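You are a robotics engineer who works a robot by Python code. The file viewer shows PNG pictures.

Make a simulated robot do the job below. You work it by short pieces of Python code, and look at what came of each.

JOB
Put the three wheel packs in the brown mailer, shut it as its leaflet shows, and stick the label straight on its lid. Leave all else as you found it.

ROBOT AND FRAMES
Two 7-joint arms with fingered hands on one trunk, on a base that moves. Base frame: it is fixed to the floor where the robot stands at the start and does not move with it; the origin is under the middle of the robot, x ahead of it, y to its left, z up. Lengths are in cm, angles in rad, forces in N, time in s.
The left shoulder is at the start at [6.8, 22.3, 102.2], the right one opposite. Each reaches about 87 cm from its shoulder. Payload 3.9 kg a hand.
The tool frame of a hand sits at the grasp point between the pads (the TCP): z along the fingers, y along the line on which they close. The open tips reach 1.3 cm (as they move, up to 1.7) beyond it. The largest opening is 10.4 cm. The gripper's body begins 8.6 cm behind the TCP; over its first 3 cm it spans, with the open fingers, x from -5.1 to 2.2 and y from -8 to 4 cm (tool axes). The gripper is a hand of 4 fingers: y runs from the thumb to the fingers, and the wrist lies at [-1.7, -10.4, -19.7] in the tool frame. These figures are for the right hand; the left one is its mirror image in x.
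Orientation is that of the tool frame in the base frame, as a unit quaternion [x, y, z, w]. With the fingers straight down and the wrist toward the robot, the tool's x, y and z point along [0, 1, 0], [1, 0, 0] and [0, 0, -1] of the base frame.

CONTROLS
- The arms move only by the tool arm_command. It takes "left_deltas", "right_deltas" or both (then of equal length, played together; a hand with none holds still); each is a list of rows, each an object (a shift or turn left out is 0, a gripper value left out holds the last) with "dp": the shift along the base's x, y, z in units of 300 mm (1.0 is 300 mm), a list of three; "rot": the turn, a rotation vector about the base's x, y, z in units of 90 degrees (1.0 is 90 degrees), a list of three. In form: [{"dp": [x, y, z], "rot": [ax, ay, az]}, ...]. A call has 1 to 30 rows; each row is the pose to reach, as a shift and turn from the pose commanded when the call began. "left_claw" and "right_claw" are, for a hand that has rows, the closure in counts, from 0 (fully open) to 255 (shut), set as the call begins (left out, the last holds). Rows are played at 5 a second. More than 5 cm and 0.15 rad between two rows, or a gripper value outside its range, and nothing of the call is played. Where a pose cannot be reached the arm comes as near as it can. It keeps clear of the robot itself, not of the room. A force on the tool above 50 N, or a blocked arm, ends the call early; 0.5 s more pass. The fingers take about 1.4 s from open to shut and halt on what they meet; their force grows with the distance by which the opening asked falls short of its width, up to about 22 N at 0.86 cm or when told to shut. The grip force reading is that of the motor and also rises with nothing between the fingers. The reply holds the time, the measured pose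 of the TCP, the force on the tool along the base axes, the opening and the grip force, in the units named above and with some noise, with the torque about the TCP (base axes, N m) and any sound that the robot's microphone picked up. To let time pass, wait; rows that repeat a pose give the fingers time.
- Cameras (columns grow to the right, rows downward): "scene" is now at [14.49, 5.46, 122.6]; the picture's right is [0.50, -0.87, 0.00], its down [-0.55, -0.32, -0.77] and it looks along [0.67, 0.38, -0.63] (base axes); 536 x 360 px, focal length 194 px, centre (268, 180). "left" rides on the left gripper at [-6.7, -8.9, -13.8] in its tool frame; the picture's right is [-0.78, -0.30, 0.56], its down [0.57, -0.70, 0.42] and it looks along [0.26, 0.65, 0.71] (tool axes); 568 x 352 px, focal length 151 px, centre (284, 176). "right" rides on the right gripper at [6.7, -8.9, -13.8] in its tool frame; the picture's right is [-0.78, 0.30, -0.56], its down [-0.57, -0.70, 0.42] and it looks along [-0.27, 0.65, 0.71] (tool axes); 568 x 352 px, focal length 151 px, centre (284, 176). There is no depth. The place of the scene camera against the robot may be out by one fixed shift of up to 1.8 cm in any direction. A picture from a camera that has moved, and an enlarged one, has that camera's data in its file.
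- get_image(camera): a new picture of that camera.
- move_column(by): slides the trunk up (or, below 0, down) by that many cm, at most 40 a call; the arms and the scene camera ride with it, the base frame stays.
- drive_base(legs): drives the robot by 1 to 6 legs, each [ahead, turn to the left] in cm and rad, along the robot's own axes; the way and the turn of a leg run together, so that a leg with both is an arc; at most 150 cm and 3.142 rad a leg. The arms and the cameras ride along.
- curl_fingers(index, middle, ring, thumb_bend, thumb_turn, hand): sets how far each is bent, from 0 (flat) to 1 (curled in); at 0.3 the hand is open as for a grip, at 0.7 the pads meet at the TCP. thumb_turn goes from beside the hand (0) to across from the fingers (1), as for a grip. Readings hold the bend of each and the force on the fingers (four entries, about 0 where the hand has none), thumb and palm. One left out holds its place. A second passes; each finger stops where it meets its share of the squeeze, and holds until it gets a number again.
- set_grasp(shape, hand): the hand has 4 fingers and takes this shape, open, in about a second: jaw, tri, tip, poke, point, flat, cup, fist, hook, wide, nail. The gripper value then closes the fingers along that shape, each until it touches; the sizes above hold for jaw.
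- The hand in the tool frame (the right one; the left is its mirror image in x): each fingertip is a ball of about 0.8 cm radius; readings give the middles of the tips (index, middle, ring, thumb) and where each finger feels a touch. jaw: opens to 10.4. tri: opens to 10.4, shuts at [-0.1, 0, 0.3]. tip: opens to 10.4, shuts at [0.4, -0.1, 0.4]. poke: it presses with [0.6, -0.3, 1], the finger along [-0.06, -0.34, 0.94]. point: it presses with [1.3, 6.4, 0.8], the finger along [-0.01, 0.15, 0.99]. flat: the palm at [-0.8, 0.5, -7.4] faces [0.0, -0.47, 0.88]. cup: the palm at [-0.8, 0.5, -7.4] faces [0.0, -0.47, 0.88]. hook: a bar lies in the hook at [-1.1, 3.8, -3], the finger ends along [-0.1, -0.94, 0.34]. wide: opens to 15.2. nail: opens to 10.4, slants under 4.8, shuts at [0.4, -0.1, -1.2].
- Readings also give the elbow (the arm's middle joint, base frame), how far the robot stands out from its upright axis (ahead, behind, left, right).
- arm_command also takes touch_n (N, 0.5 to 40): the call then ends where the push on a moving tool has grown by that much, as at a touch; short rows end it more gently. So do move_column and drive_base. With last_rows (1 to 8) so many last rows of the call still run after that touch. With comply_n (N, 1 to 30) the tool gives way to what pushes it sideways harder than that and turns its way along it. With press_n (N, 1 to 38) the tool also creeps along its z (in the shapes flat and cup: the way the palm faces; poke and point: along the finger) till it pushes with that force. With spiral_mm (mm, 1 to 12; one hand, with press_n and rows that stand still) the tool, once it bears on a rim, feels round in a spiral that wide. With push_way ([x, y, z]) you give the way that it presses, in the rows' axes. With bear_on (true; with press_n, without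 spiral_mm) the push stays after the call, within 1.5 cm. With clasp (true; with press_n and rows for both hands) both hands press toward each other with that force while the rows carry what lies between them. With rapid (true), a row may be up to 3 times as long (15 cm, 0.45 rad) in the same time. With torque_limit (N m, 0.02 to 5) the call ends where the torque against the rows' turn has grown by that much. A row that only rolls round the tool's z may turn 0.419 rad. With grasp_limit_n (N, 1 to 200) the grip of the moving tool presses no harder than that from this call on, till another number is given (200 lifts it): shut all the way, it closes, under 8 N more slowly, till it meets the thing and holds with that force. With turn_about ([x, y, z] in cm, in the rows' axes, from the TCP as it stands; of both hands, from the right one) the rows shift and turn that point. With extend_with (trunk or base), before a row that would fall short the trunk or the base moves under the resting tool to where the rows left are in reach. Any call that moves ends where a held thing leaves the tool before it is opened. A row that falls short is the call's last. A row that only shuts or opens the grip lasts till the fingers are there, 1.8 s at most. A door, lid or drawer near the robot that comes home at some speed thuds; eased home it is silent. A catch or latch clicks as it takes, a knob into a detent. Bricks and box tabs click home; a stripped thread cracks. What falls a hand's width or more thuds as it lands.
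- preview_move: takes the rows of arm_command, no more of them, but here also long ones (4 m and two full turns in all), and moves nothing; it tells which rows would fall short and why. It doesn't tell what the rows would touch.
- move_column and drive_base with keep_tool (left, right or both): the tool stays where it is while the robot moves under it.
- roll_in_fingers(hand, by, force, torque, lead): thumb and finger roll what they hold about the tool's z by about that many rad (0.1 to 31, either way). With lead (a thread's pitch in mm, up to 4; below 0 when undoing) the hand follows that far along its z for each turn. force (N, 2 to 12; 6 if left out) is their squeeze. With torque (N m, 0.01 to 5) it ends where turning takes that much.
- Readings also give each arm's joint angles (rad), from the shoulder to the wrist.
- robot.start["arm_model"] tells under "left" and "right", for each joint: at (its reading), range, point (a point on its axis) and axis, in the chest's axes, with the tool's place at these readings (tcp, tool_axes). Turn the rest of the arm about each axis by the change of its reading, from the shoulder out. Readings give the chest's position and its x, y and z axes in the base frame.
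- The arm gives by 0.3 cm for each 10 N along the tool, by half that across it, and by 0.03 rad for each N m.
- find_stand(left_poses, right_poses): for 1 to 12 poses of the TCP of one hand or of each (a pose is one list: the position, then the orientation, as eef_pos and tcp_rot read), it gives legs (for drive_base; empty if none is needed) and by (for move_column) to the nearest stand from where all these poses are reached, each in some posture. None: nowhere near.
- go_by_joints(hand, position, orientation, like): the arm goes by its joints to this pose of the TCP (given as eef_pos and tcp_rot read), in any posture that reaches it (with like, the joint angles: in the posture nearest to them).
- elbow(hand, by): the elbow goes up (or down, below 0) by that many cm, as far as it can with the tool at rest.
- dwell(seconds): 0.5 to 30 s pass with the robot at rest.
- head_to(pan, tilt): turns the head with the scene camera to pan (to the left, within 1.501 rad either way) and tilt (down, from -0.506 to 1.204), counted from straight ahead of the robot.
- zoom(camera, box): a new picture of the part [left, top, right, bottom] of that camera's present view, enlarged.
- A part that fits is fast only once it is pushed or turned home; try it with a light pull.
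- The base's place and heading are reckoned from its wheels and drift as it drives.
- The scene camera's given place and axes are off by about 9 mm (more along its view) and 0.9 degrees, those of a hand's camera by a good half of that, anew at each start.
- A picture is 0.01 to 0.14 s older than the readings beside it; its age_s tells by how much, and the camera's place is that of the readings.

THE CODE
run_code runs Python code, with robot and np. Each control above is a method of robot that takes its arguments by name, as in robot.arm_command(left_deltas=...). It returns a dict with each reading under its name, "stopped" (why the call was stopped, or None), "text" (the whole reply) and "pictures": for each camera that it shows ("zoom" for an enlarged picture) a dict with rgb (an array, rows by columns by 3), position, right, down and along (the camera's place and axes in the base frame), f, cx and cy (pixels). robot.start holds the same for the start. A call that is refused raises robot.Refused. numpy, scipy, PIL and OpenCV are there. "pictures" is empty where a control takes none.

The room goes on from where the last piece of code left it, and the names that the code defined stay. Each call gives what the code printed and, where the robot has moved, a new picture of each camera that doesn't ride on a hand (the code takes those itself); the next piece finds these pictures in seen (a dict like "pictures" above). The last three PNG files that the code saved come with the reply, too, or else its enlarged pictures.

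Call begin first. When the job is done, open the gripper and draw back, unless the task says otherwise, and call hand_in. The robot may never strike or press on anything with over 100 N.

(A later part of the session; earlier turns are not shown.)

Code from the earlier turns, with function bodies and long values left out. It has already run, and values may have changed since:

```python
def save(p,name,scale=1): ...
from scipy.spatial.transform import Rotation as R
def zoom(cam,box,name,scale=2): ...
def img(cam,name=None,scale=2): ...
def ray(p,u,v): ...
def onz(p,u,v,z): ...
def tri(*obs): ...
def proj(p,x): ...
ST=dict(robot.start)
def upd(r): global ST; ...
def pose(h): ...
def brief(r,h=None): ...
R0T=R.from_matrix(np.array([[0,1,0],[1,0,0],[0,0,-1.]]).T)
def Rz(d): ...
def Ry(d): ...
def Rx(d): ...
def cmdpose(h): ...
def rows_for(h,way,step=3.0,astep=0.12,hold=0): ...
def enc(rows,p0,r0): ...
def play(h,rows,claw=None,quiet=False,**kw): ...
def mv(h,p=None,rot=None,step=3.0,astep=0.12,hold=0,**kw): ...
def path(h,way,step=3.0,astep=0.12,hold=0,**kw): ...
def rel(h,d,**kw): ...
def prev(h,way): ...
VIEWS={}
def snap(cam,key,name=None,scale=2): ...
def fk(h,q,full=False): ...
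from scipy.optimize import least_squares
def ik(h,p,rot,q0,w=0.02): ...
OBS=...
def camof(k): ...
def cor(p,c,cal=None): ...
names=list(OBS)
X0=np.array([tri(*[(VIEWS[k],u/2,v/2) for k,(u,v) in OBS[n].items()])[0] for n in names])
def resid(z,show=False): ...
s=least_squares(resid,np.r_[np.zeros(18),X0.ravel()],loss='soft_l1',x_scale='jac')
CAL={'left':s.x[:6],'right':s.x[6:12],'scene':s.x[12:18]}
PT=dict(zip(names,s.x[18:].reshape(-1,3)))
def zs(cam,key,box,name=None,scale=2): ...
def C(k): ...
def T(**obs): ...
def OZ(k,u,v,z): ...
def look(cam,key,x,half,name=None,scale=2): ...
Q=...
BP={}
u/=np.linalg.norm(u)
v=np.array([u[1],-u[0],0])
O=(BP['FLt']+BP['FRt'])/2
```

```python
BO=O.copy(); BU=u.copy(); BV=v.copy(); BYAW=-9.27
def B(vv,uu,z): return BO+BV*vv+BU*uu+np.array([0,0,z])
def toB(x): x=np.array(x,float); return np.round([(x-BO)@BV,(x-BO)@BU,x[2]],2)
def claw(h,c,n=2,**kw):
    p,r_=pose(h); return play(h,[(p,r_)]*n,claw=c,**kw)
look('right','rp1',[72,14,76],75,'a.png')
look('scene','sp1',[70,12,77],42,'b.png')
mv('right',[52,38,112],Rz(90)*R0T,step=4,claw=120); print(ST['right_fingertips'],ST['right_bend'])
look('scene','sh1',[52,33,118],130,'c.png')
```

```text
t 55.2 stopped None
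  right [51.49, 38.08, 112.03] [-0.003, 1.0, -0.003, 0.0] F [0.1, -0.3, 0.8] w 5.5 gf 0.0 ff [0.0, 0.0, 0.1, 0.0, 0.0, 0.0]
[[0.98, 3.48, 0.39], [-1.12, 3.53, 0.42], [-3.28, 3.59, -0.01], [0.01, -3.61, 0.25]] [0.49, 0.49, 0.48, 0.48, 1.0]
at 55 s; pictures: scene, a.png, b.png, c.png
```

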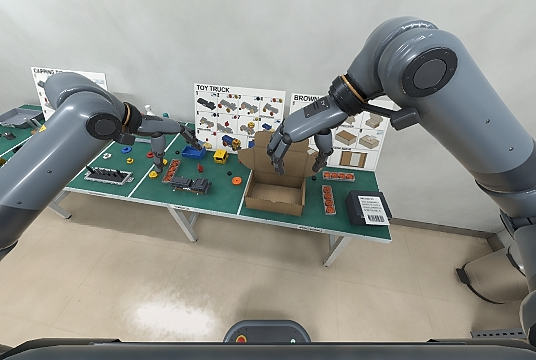

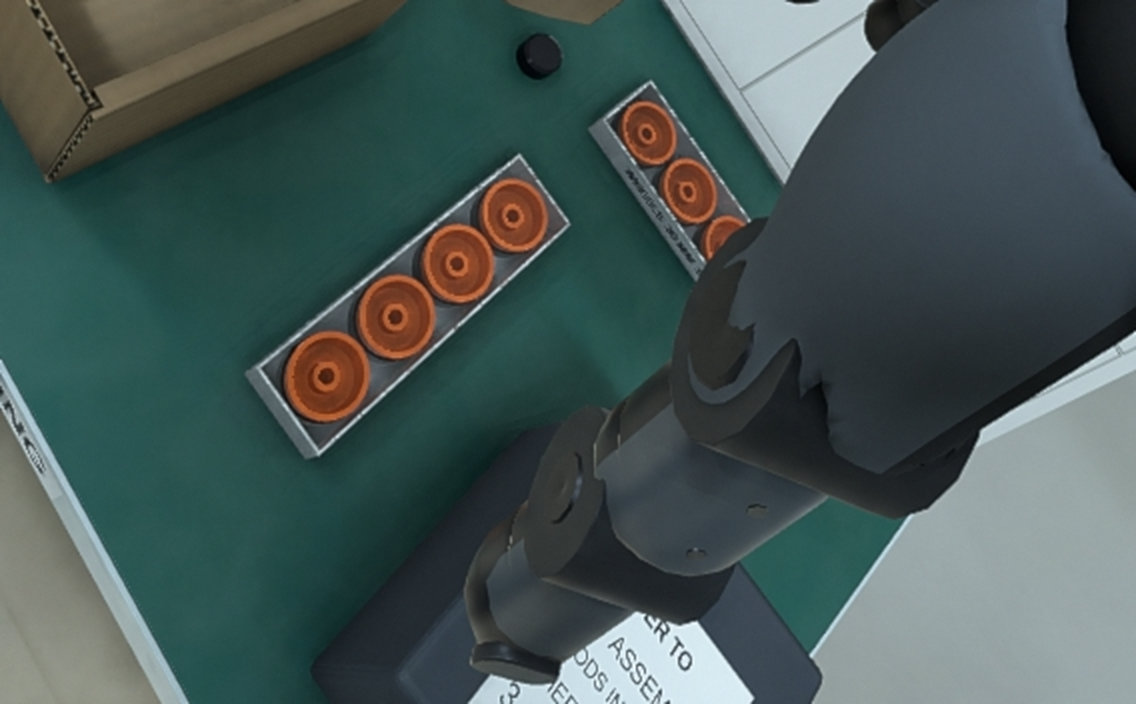

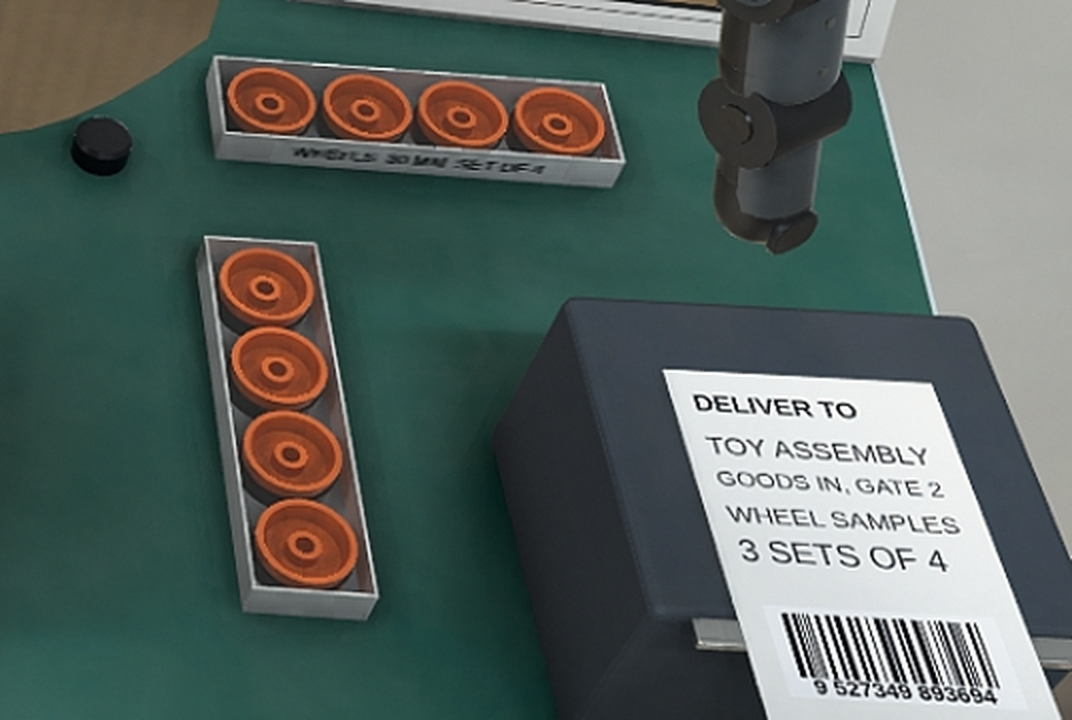

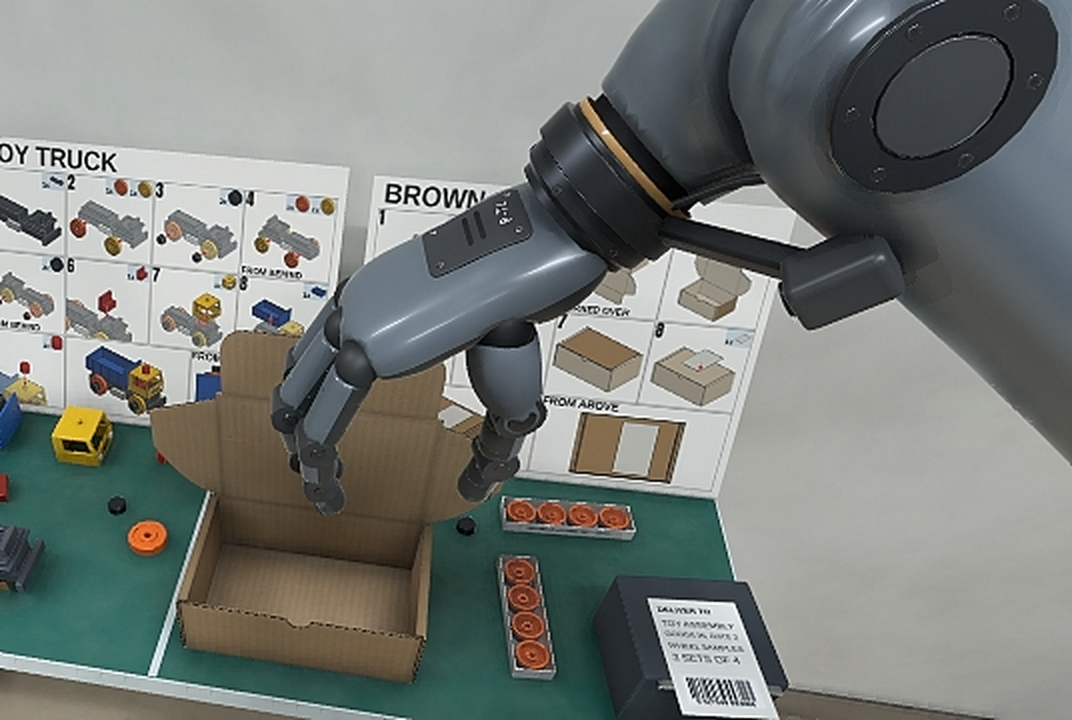

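```python
def intool(k,h_pose,u_,v_,xt=0):
    o,d=ray(C(k),u_/2,v_/2); p,r_=h_pose; o=r_.inv().apply(o-p); d=r_.inv().apply(d)
    return (o+d*(xt-o[0])/d[0]).round(1)
hp=pose('right')
for q in[(540,345),(546,415),(520,465),(500,492),(470,500),(458,483),(486,410),(467,350),(608,262)]: print('thumb',intool('sh1',hp,*q,0))
for q in[(325,514),(303,490),(296,445),(330,350),(345,500),(335,440),(375,378)]: print('index',intool('sh1',hp,*q,1))
for n,o in dict(A_NL=dict(rp1=(256,369),sp1=(249,586)),A_NR=dict(rp1=(319,455),sp1=(379,596)),A_FL=dict(rp1=(521,154),sp1=(205,237)),A_FR=dict(rp1=(571,224),sp1=(318,242)),A_NLb=dict(rp1=(246,376),sp1=(243,611)),
  B_FL=dict(rp1=(651,81),sp1=(214,56)),B_NL=dict(rp1=(604,118),sp1=(222,133)),B_NLb=dict(rp1=(588,129),sp1=(216,158))).items(): print(n,T(**o))
print(OZ('sp1',606,84,76.2),OZ('sp1',626,161,76.2))
print('disp',OZ('sp1',567,298,82),OZ('sp1',648,612,82),OZ('sp1',972,318,82),OZ('sp1',495,440,74.6))
print('label',OZ('sp1',663,369,82.1),OZ('sp1',931,383,82.1))
```

```text
thumb [ 0.  -4.9 -7.2]
thumb [-0.  -6.1 -3.4]
thumb [-0.  -5.6 -0.3]
thumb [ 0.  -5.1  1.6]
thumb [ 0.  -3.7  2.2]
thumb [ 0.  -2.9  1. ]
thumb [ 0.  -3.3 -3.7]
thumb [ 0.  -1.9 -6.9]
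thumb [  0.   -6.5 -11. ]
index [1.  3.7 2.3]
index [1.  4.8 0.6]
index [ 1.   5.2 -2.4]
index [ 1.   3.9 -7.6]
index [1.  2.7 1.2]
index [ 1.   3.4 -2.7]
index [ 1.   2.  -6.2]
A_NL (array([62.78, 22.1 , 75.55]), array([0.09, 0.09]))
A_NR (array([62.51, 18.38, 75.64]), array([0.02, 0.02]))
A_FL (array([76.61, 21.15, 75.26]), array([0.06, 0.06]))
A_FR (array([76.22, 17.5 , 75.53]), array([0.03, 0.03]))
A_NLb (array([62.79, 21.99, 74.16]), array([0.05, 0.05]))
B_FL (array([84.82, 19.48, 75.44]), array([0.04, 0.04]))
B_NL (array([81.39, 19.74, 75.19]), array([0.06, 0.06]))
B_NLb (array([81.06, 19.77, 74.18]), array([0.02, 0.02]))
[83.02  6.28 76.2 ] [79.44  6.57 76.2 ]
disp [68.88 13.25 82.  ] [58.29 13.88 82.  ] [68.4   1.55 82.  ] [68.96 13.07 74.6 ]
label [66.27 11.22 82.1 ] [65.94  3.68 82.1 ]
at 55 s; pictures: none, as the robot has not moved
```

```python
RA=Rz(86.3)*R0T
path('right',[([62,21,104],RA),([67.4,20.4,86],RA)],step=3,hold=1)
look('right','ra',[68,20,76],130,'a.png')
look('scene','sa',[68,20,82],50,'b.png')
print(ST['right_joint angles'],ST['right_elbow'])
```

```text
t 58.7 stopped None
  right [67.58, 20.38, 85.66] [0.034, 0.999, 0.003, 0.0] F [-0.1, 0.6, 0.4] w 5.53 gf 0.1 ff [0.1, 0.0, 0.0, 0.0, 0.0, 0.0]
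[0.51, 0.853, -0.457, 1.562, 1.545, -1.356, -1.08] [34.37, 1.06, 106.5]
at 59 s; pictures: scene, a.png, b.png
```

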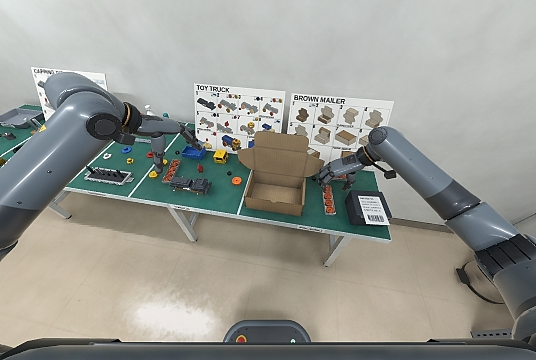

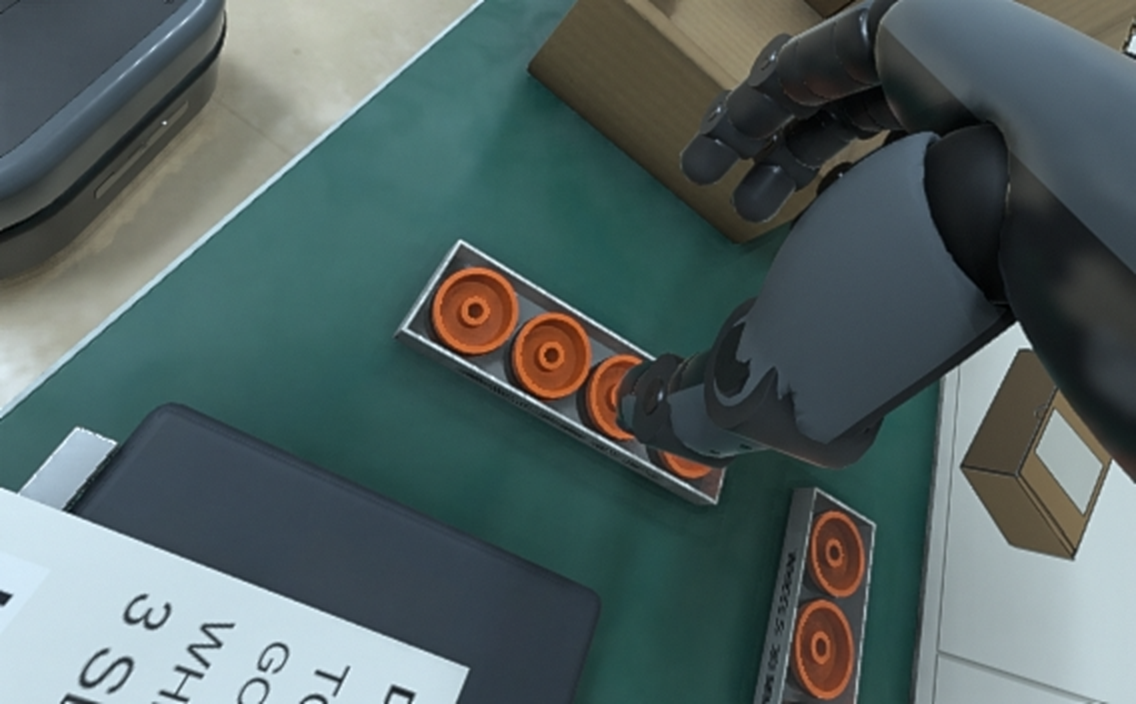

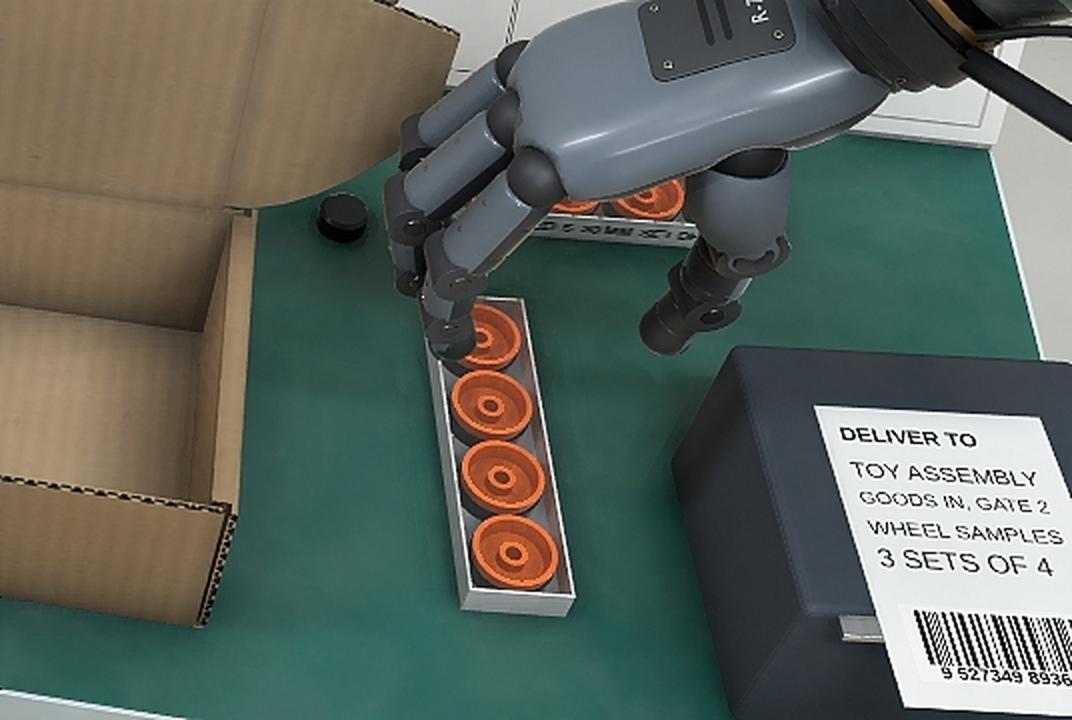

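```python
print(T(ra=(461,241),rp1=(256,369),sp1=(249,586)),T(ra=(400,330),rp1=(319,455),sp1=(379,596)),T(ra=(718,502),rp1=(571,224),sp1=(318,242)))
print(OZ('ra',461,241,75.7),OZ('ra',400,330,75.7),OZ('ra',718,502,75.7),OZ('ra',601,595,82),OZ('ra',168,402,82))
mv('right',[67.5,20.2,78.5],RA,step=2,touch_n=4)
r=mv('right',[67.5,20.2,74.8],RA,step=0.3,touch_n=2.5); print(r['text'][:600])
look('right','ra',[68,20,76],130,'a.png')
```

```text
(array([62.68, 22.1 , 75.65]), array([0.1 , 0.06, 0.14])) (array([62.39, 18.38, 75.76]), array([0.15, 0.07, 0.08])) (array([75.98, 17.6 , 75.82]), array([0.06, 0.08, 0.02]))
[62.58 22.03 75.7 ] [62.26 18.32 75.7 ] [76.   17.64 75.7 ] [68.84 13.01 82.  ] [58.36 13.44 82.  ]
t 61.9 stopped None
  right [67.75, 20.1, 78.6] [0.033, 0.999, 0.0, -0.001] F [-0.1, 0.4, 0.5] w 5.53 gf 0.1 ff [0.0, 0.1, 0.1, 0.1, 0.0, 0.1]
t 64.6 stopped stopped in row 11 (right hand): the force on the tool changed by as much as was asked; the commanded pose now lies on the row's line, as far along as the tool got
  right [67.26, 20.23, 76.23] [0.033, 0.999, 0.0, 0.0] F [0.0, 0.0, -0.6] w 5.58 gf 0.0 ff [0.1, 0.1, 0.0, 0.0, 0.2, 0.0]
  >> stopped in row 11 (right hand): the force on the tool changed by as much as was asked; the commanded pose now lies on the row's line, as far along as the tool got
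t: 64.6
left_eef_pos: [62.04, 68.17, 104.09]
left_tcp_rot: [0.888, 0.46, 0.0, 0.001]
left_wrist_force: [0.9, -0.2, 0.2]
left_wrist_torque: [-0.02, 0.02, -0.02]
left_gripper_width: 10.35
left_gripper_force: 0.1
left_shape: jaw
left_bend: [0.3, 0.3, 0.3, 0.3, 0.98]
left_finger forces: [0.1, 0.0, 0.1, 0.0, 0.1, 0.0]
left_fingertips: [[-1.19, 5.95, 0.33], [1.06, 5.98, 0.45], [3.5, 6.01, -0.03], [-0.06, -5.99, 0.11]]
left_joint angles: [0.258, 1.065, -0.07, 2.251, 1.206, -1.379, 0.136]
left_elbow: [26.0, 90.47, 109.59]
right_eef_pos: [67.26, 20.23, 76.23]
right_tcp_rot: [0.033, 0.999, 0.0, 0.0]
rig
at 65 s; pictures: scene, a.png
```

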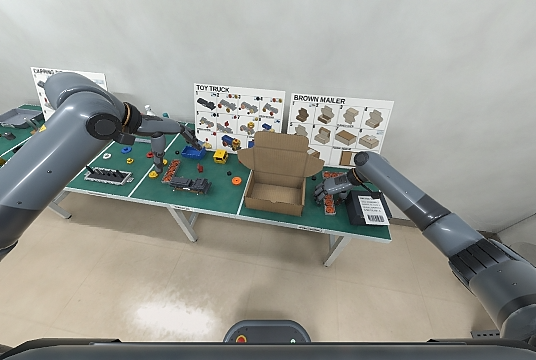

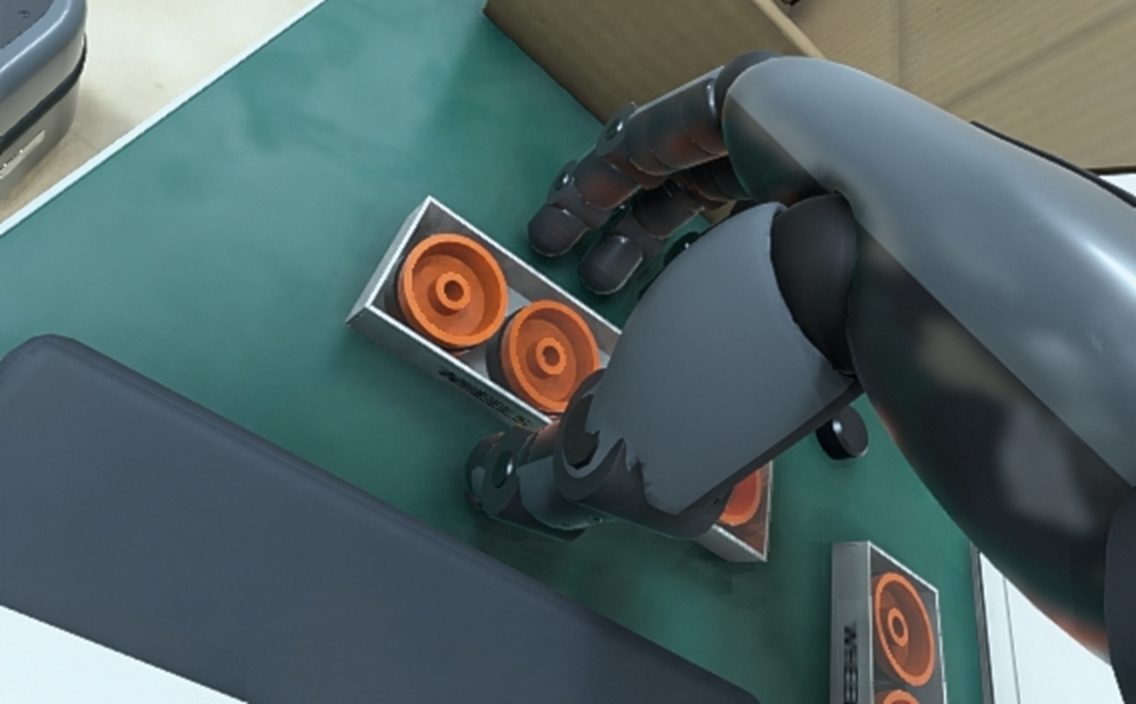

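```python
print(T(ra=(429,197),rp1=(256,369),sp1=(249,586)),T(ra=(362,308),rp1=(319,455),sp1=(379,596)),T(ra=(766,557),rp1=(571,224),sp1=(318,242)))
r=mv('right',[67.4,20.2,75.0],RA,step=0.2,touch_n=5); print([l for l in r['text'].split('\n') if 'right' in l])
```

```text
(array([62.71, 22.13, 75.69]), array([0.01, 0.1 , 0.1 ])) (array([62.48, 18.38, 75.66]), array([0.05, 0.02, 0.04])) (array([75.99, 17.6 , 75.9 ]), array([0.06, 0.03, 0.08]))
t 65.8 stopped stopped in row 4 (right hand): the force on the tool changed by as much as was asked; the commanded pose now lies on the row's line, as far along as the tool got
  right [67.27, 20.27, 76.22] [0.033, 0.999, 0.0, 0.0] F [-0.5, -0.8, 1.0] w 5.54 gf 0.0 ff [0.0, 0.6, 0.1, 0.1, 0.0, 0.0]
  >> right_touch: [-, [-1.05, 3.38, 1.3], -, -]
  >> stopped in row 4 (right hand): the force on the tool changed by as much as was asked; the commanded pose now lies on the row's line, as far along as the tool got
['right_eef_pos: [67.27, 20.27, 76.22]', 'right_tcp_rot: [0.033, 0.999, 0.0, 0.0]', 'right_wrist_force: [-0.5, -0.8, 1.0]', 'right_wrist_torque: [0.01, 0.01, 0.0]', 'right_gripper_width: 5.54', 'right_gripper_force: 0.0', 'right_shape: jaw', 'right_bend: [0.49, 0.49, 0.48, 0.49, 1.0]', 'right_finger forces: [0.0, 0.6, 0.1, 0.1, 0.0, 0.0]', 'right_fingertips: [[0.98, 3.48, 0.39], [-1.12, 3.53, 0.42], [-3.28, 3.59, -0.01], [-0.04, -3.62, 0.34]]', 'right_touch: [-, [-1.05, 3.38, 1.3], -, -]', 'right_joint angles: [0.49, 0.73, -0.531, 1.342, 1.482, -1.253, -1.257]', 'right_elbow: [34.22, 4.25, 103.85]', "right joints allow a turn about the tool's z of: [4.363, -2.094]", "stopped in row 4 (right hand): the force on the tool changed by as much as was asked; the commanded pose now lies on the row's line, as far along as the tool got"]
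at 66 s; pictures: scene
```

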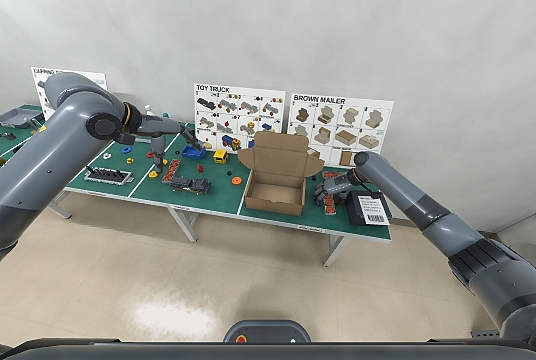

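```python
for c,k in(('right','r3'),('left','l2'),('scene','s3')):
    p=VIEWS[k]; M=np.array([p['right'],p['down'],p['along']]); CAL[c]=CAL[c].copy(); CAL[c][:3]+=M@np.array([0,0,0.5])
TZ=74.92
mv('right',[67.6,20.05,76.33],RA,step=0.3)
r=claw('right',255,n=8,grasp_limit_n=8)
print(ST['right_fingertips'],ST.get('right_touch'))
rel('right',[0,0.2,2.5],step=0.7)
look('right','ra',[68,20,78],130,'a.png')
```

```text
t 66.5 stopped None
  right [67.67, 19.86, 76.27] [0.033, 0.999, 0.0, 0.0] F [-0.1, 0.6, 0.8] w 5.54 gf 0.1 ff [0.0, 0.5, 0.0, 0.0, 0.1, 0.0]
  >> right_touch: [-, [-1.17, 3.46, 1.28], -, -]
t 68.5 stopped None
  right [67.66, 19.87, 76.26] [0.033, 0.999, 0.0, 0.0] F [0.5, -0.8, 0.3] w 3.31 gf 8.1 ff [4.7, 2.2, 1.3, 0.0, 7.4, 0.0]
  >> right_touch: [[1.02, 1.93, 0.49], [-1.06, 1.71, 0.34], [-3.08, 1.62, 0.11], [-0.02, -1.98, 0.34]]
[[0.89, 2.32, 0.4], [-1.14, 2.3, 0.41], [-3.16, 2.31, 0.11], [0.03, -2.55, 0.21]] [[1.02, 1.93, 0.49], [-1.06, 1.71, 0.34], [-3.08, 1.62, 0.11], [-0.02, -1.98, 0.34]]
t 69.6 stopped None
  right [67.74, 20.05, 78.77] [0.033, 0.999, -0.001, 0.0] F [0.5, 0.4, 0.4] w 3.31 gf 8.2 ff [4.0, 2.2, 1.2, 0.0, 7.5, 0.0]
  >> right_touch: [[0.84, 1.85, 0.41], [-1.11, 1.69, 0.39], [-3.15, 1.64, 0.11], [0.0, -2.02, 0.33]]
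at 70 s; pictures: scene, a.png
```

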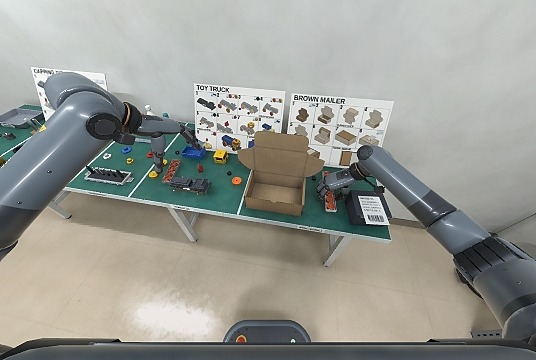

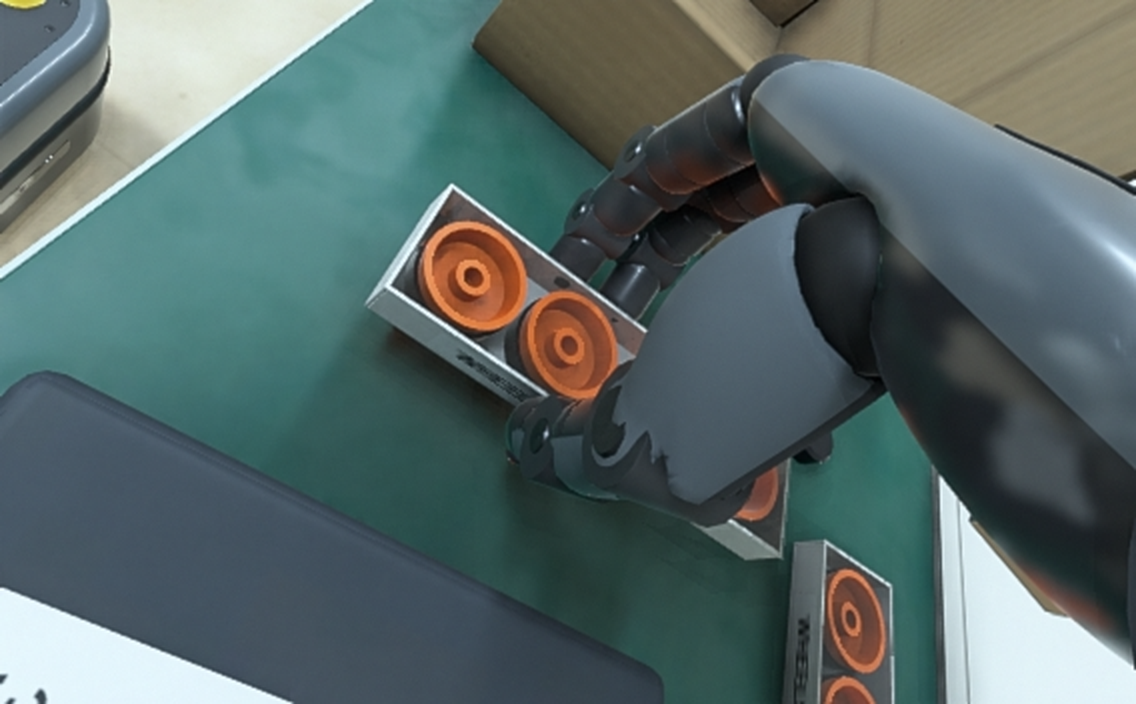

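```python
RB=Rz(BYAW)*R0T
path('right',[([66,20.5,86],RA),([63,22,92],RA),(B(3,-8,92),RB),(B(6.5,1.7,90),RB),(B(6.5,1.7,84.5),RB)],step=2.5,astep=0.1,hold=1)
print(toB(pose('right')[0]))
look('left','lb2',B(6.5,0,80),100,'a.png')
look('scene','sb2',B(6.5,0,82),55,'b.png')
```

```text
t 71.0 stopped stopped in row 5 (right hand): the held thing left the tool; the commanded pose is now the measured one
  right [65.67, 20.63, 87.1] [0.032, 0.999, -0.002, 0.003] F [0.3, 0.1, -0.7] w 1.45 gf 0.1 ff [0.0, 0.0, 0.0, 0.0, 0.1, 0.0]
  >> stopped in row 5 (right hand): the held thing left the tool; the commanded pose is now the measured one
[  5.79 -20.9   87.1 ]
at 71 s; pictures: scene, a.png, b.png
```

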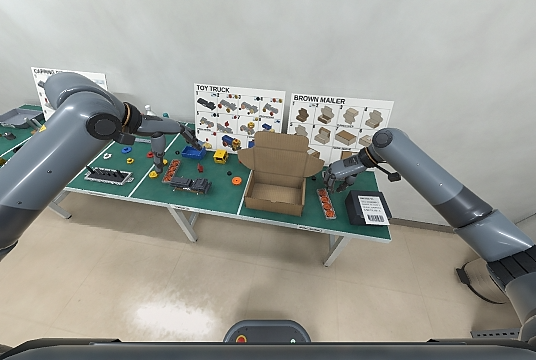

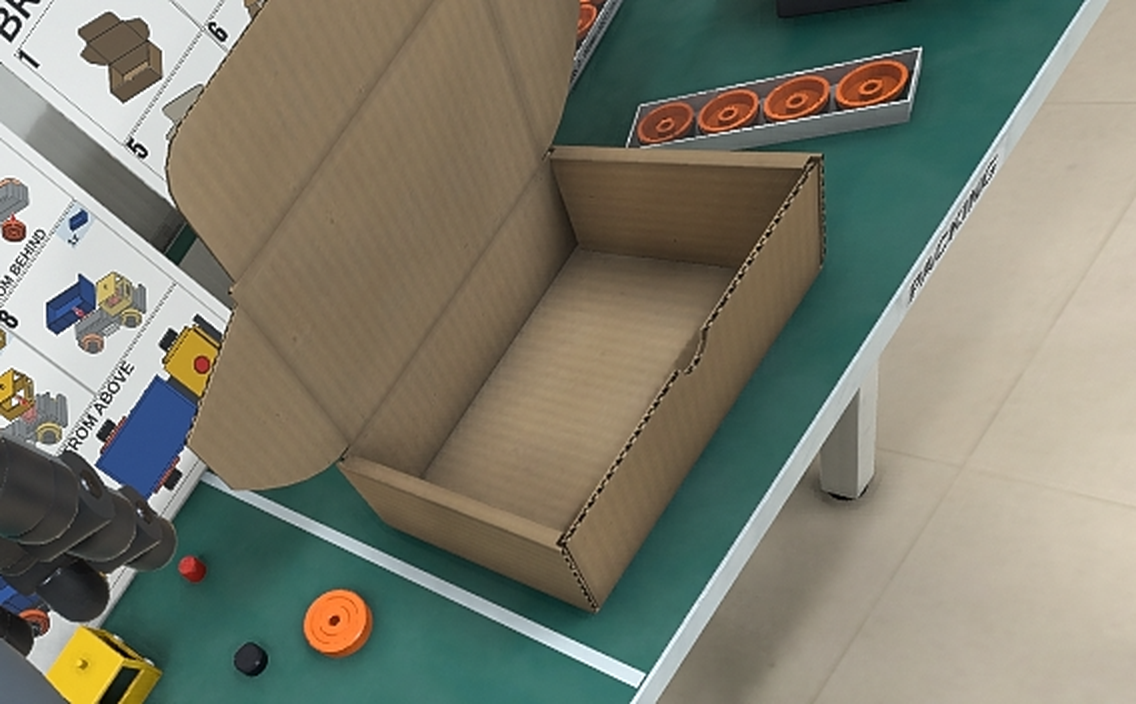

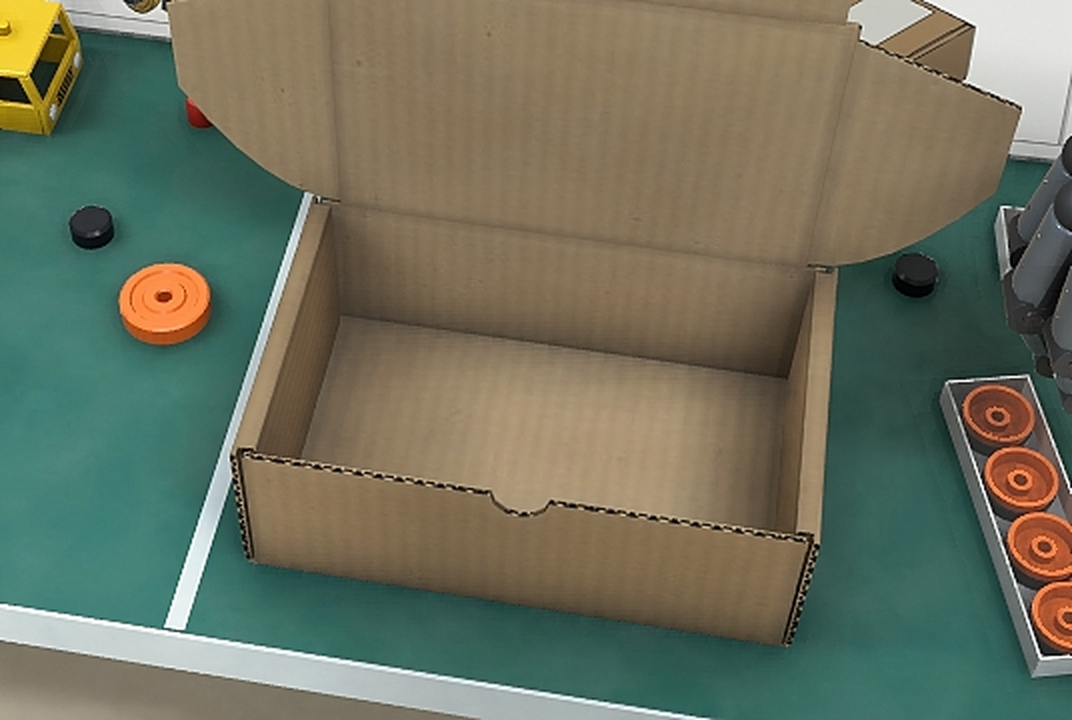

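```python
mv('right',[62,20.5,88],RA,claw=110)
r=upd(robot.set_grasp(shape='tri',hand='right')); print(r['right_fingertips'])
r=claw('right',120,n=5); print(r['right_fingertips'])
look('right','ra',[68,20,76],130,'a.png')
look('scene','sa',[68,20,78],50,'b.png')
```

```text
t 72.3 stopped None
  right [61.48, 20.59, 87.96] [0.033, 0.999, 0.002, -0.001] F [-0.2, 0.0, -0.2] w 5.31 gf 0.1 ff [0.1, 0.0, 0.0, 0.0, 0.1, 0.0]
[[1.19, 5.9, 0.29], [-1.06, 5.9, 0.42], [-3.01, -0.69, -5.1], [0.03, -6.02, 0.17]]
t 75.2 stopped None
  right [61.5, 20.6, 87.93] [0.032, 0.999, 0.001, -0.002] F [0.7, -0.4, 0.3] w 5.44 gf 0.1 ff [0.0, 0.0, 0.1, 0.0, 0.0, 0.1]
[[0.98, 3.55, 0.43], [-1.08, 3.5, 0.47], [-3.02, -0.69, -5.39], [-0.05, -3.61, 0.36]]
at 75 s; pictures: scene, a.png, b.png
```

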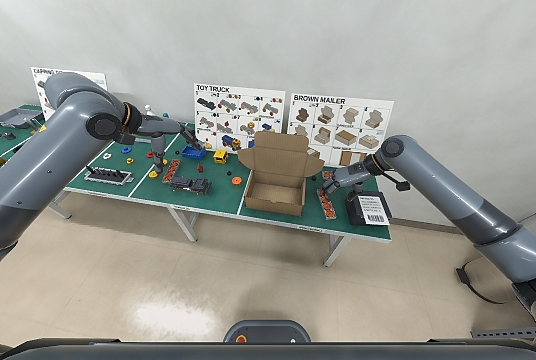

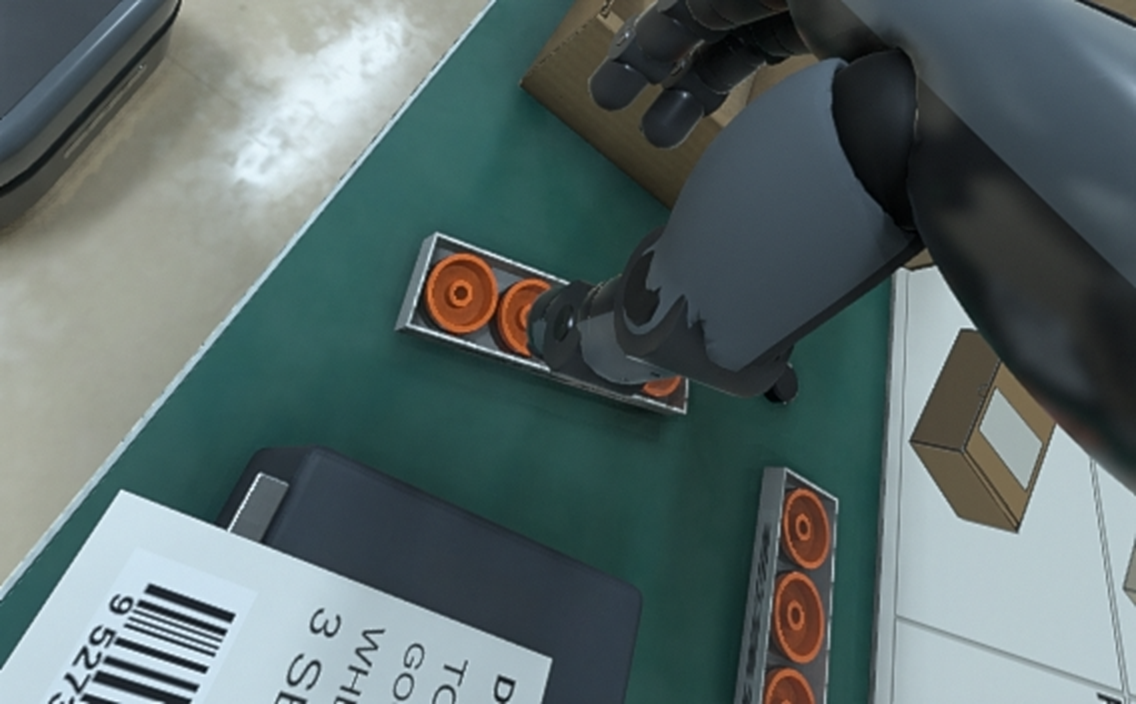

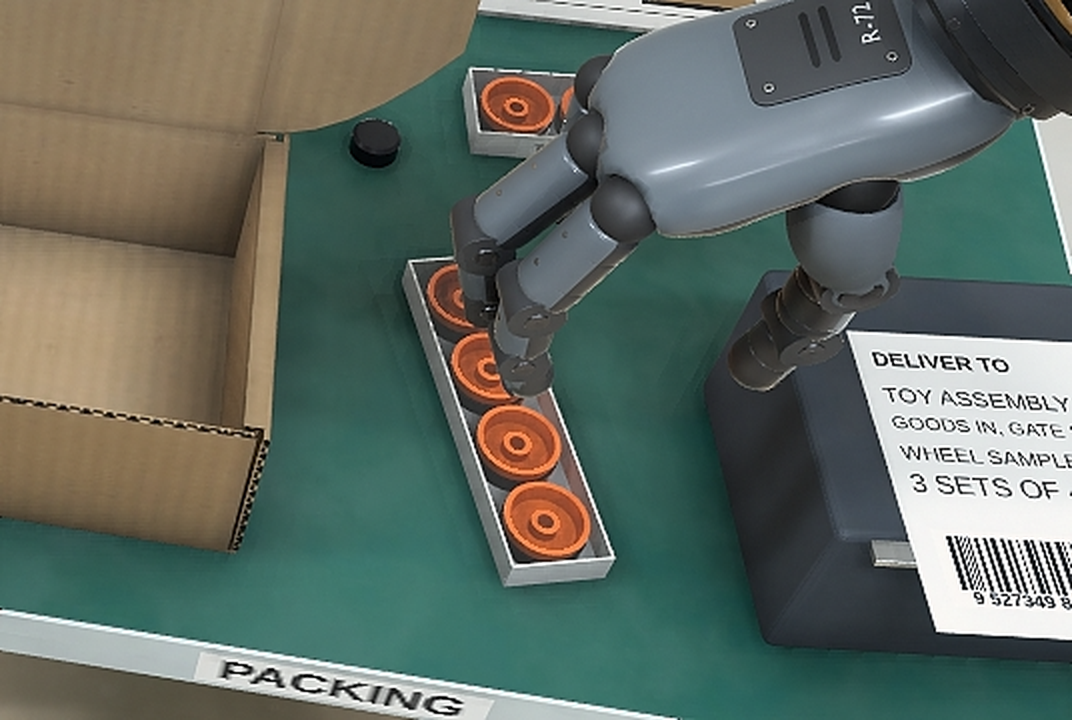

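```python
print(T(ra=(437,233),sa=(509,563)),T(ra=(406,326),sa=(616,558)))
a,b,c=OZ('ra',437,233,76.2),OZ('ra',406,326,76.2),OZ('ra',686,411,76.2); d=OZ('sa',409,260,76.2); print(a,b,c,d,OZ('sa',509,563,76.2))
cen=(a+c)/2; ang=np.degrees(np.arctan2(*(c-b)[[1,0]])); print(cen,ang)
RA=Rz(90+ang)*R0T
path('right',[([cen[0],cen[1]+0.2,85],RA),([cen[0],cen[1],78],RA)],step=2,touch_n=5)
r=mv('right',[cen[0],cen[1],75.6],RA,step=0.3,touch_n=3)
look('right','ra',[68,20,76],130,'a.png')
```

```text
(array([60.64, 22.11, 76.03]), array([0.17, 0.17])) (array([60.96, 18.36, 76.06]), array([0.11, 0.11]))
[60.44 21.96 76.2 ] [60.82 18.27 76.2 ] [74.44 19.98 76.2 ] [74.06 23.68 76.2 ] [60.72 22.21 76.2 ]
[67.44 20.97 76.2 ] 7.156079387069029
t 81.0 stopped None
  right [67.74, 20.89, 78.16] [-0.063, 0.998, 0.001, 0.001] F [-0.2, 0.5, -1.0] w 5.44 gf 0.1 ff [0.1, 0.0, 0.0, 0.0, 0.0, 0.0]
t 83.2 stopped stopped in row 9 (right hand): the force on the tool changed by as much as was asked; the commanded pose now lies on the row's line, as far along as the tool got
  right [67.47, 21.1, 76.28] [-0.063, 0.998, 0.001, 0.002] F [-0.1, -0.3, 1.2] w 5.43 gf 0.1 ff [0.1, 0.0, 0.0, 0.1, 0.6, 0.0]
  >> right_touch: [-, -, -, [0.39, -4.05, 1.35]]
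  >> stopped in row 9 (right hand): the force on the tool changed by as much as was asked; the commanded pose now lies on the row's line, as far along as the tool got
at 83 s; pictures: scene, a.png
```

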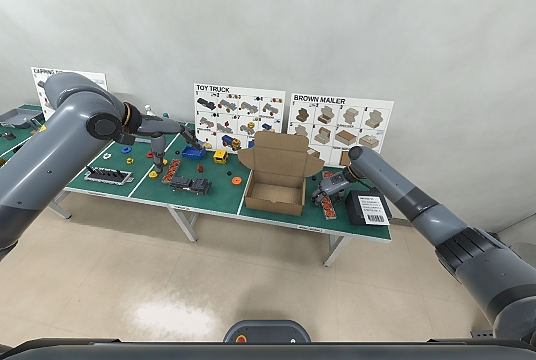

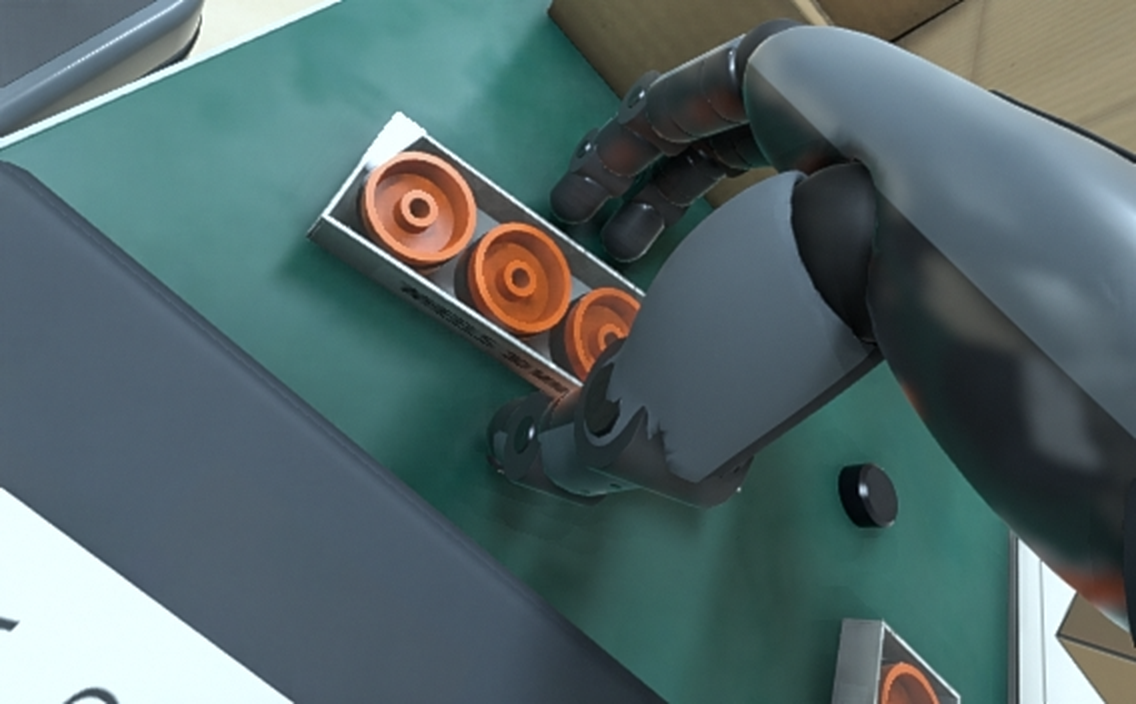

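```python
r=claw('right',255,n=8,grasp_limit_n=6,press_n=2)
print(ST['right_fingertips'])
rel('right',[0,0,1.2],step=0.4)
look('right','ra',pose('right')[0],130,'a.png')
for i in range(3):
    r=upd(robot.dwell(seconds=1.5)); brief(r,'right'); print(r['right_fingertips'])
look('right','ra2',pose('right')[0],130,'b.png')
look('scene','sa',[68,20,78],40,'c.png')
```

```text
t 85.3 stopped None
  right [67.51, 21.12, 76.31] [-0.063, 0.998, 0.001, 0.001] F [0.4, -0.6, 0.6] w 3.13 gf 6.0 ff [3.1, 3.3, 0.1, 0.0, 7.2, 0.1]
  >> right_touch: [[0.93, 1.68, 0.42], [-1.13, 1.48, 0.37], -, [0.0, -2.33, 0.36]]
[[0.92, 2.25, 0.47], [-1.07, 2.15, 0.36], [-2.96, -0.66, -6.1], [-0.01, -2.74, 0.3]]
t 86.3 stopped None
  right [67.33, 20.92, 77.42] [-0.063, 0.998, 0.001, 0.001] F [-1.1, 0.5, 0.0] w 3.13 gf 6.8 ff [3.0, 3.7, 0.0, 0.0, 6.7, 0.0]
  >> right_touch: [[0.89, 1.58, 0.36], [-1.07, 1.52, 0.4], -, [-0.09, -2.25, 0.3]]
t 87.8 stopped None
  right [67.31, 20.9, 77.4] [-0.063, 0.998, 0.001, 0.001] F [0.6, -0.1, -0.6] w 3.13 gf 6.0 ff [3.0, 3.9, 0.0, 0.1, 6.7, 0.1]
  >> right_touch: [[0.9, 1.61, 0.41], [-1.08, 1.5, 0.36], -, [-0.04, -2.22, 0.29]]
[[0.88, 2.06, 0.38], [-1.07, 2.15, 0.36], [-2.99, -0.56, -6.44], [-0.02, -2.84, 0.32]]
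t 89.3 stopped None
  right [67.3, 20.9, 77.4] [-0.063, 0.998, 0.001, 0.001] F [0.8, -0.9, -0.9] w 3.13 gf 6.1 ff [3.0, 3.8, 0.1, 0.0, 6.7, 0.0]
  >> right_touch: [[0.83, 1.6, 0.35], [-1.08, 1.55, 0.38], -, [-0.06, -2.15, 0.41]]
[[0.88, 2.06, 0.38], [-1.07, 2.15, 0.36], [-2.99, -0.56, -6.44], [-0.02, -2.84, 0.32]]
t 90.8 stopped None
  right [67.3, 20.9, 77.4] [-0.063, 0.998, 0.001, 0.001] F [1.3, 0.2, -0.7] w 3.06 gf 6.0 ff [3.4, 3.4, 0.0, 0.0, 6.9, 0.0]
  >> right_touch: [[0.9, 1.51, 0.43], [-1.1, 1.46, 0.37], -, [-0.03, -2.13, 0.27]]
[[0.9, 2.11, 0.36], [-1.07, 2.15, 0.36], [-2.99, -0.56, -6.44], [0.13, -2.91, 0.27]]
at 91 s; pictures: scene, a.png, b.png, c.png
```

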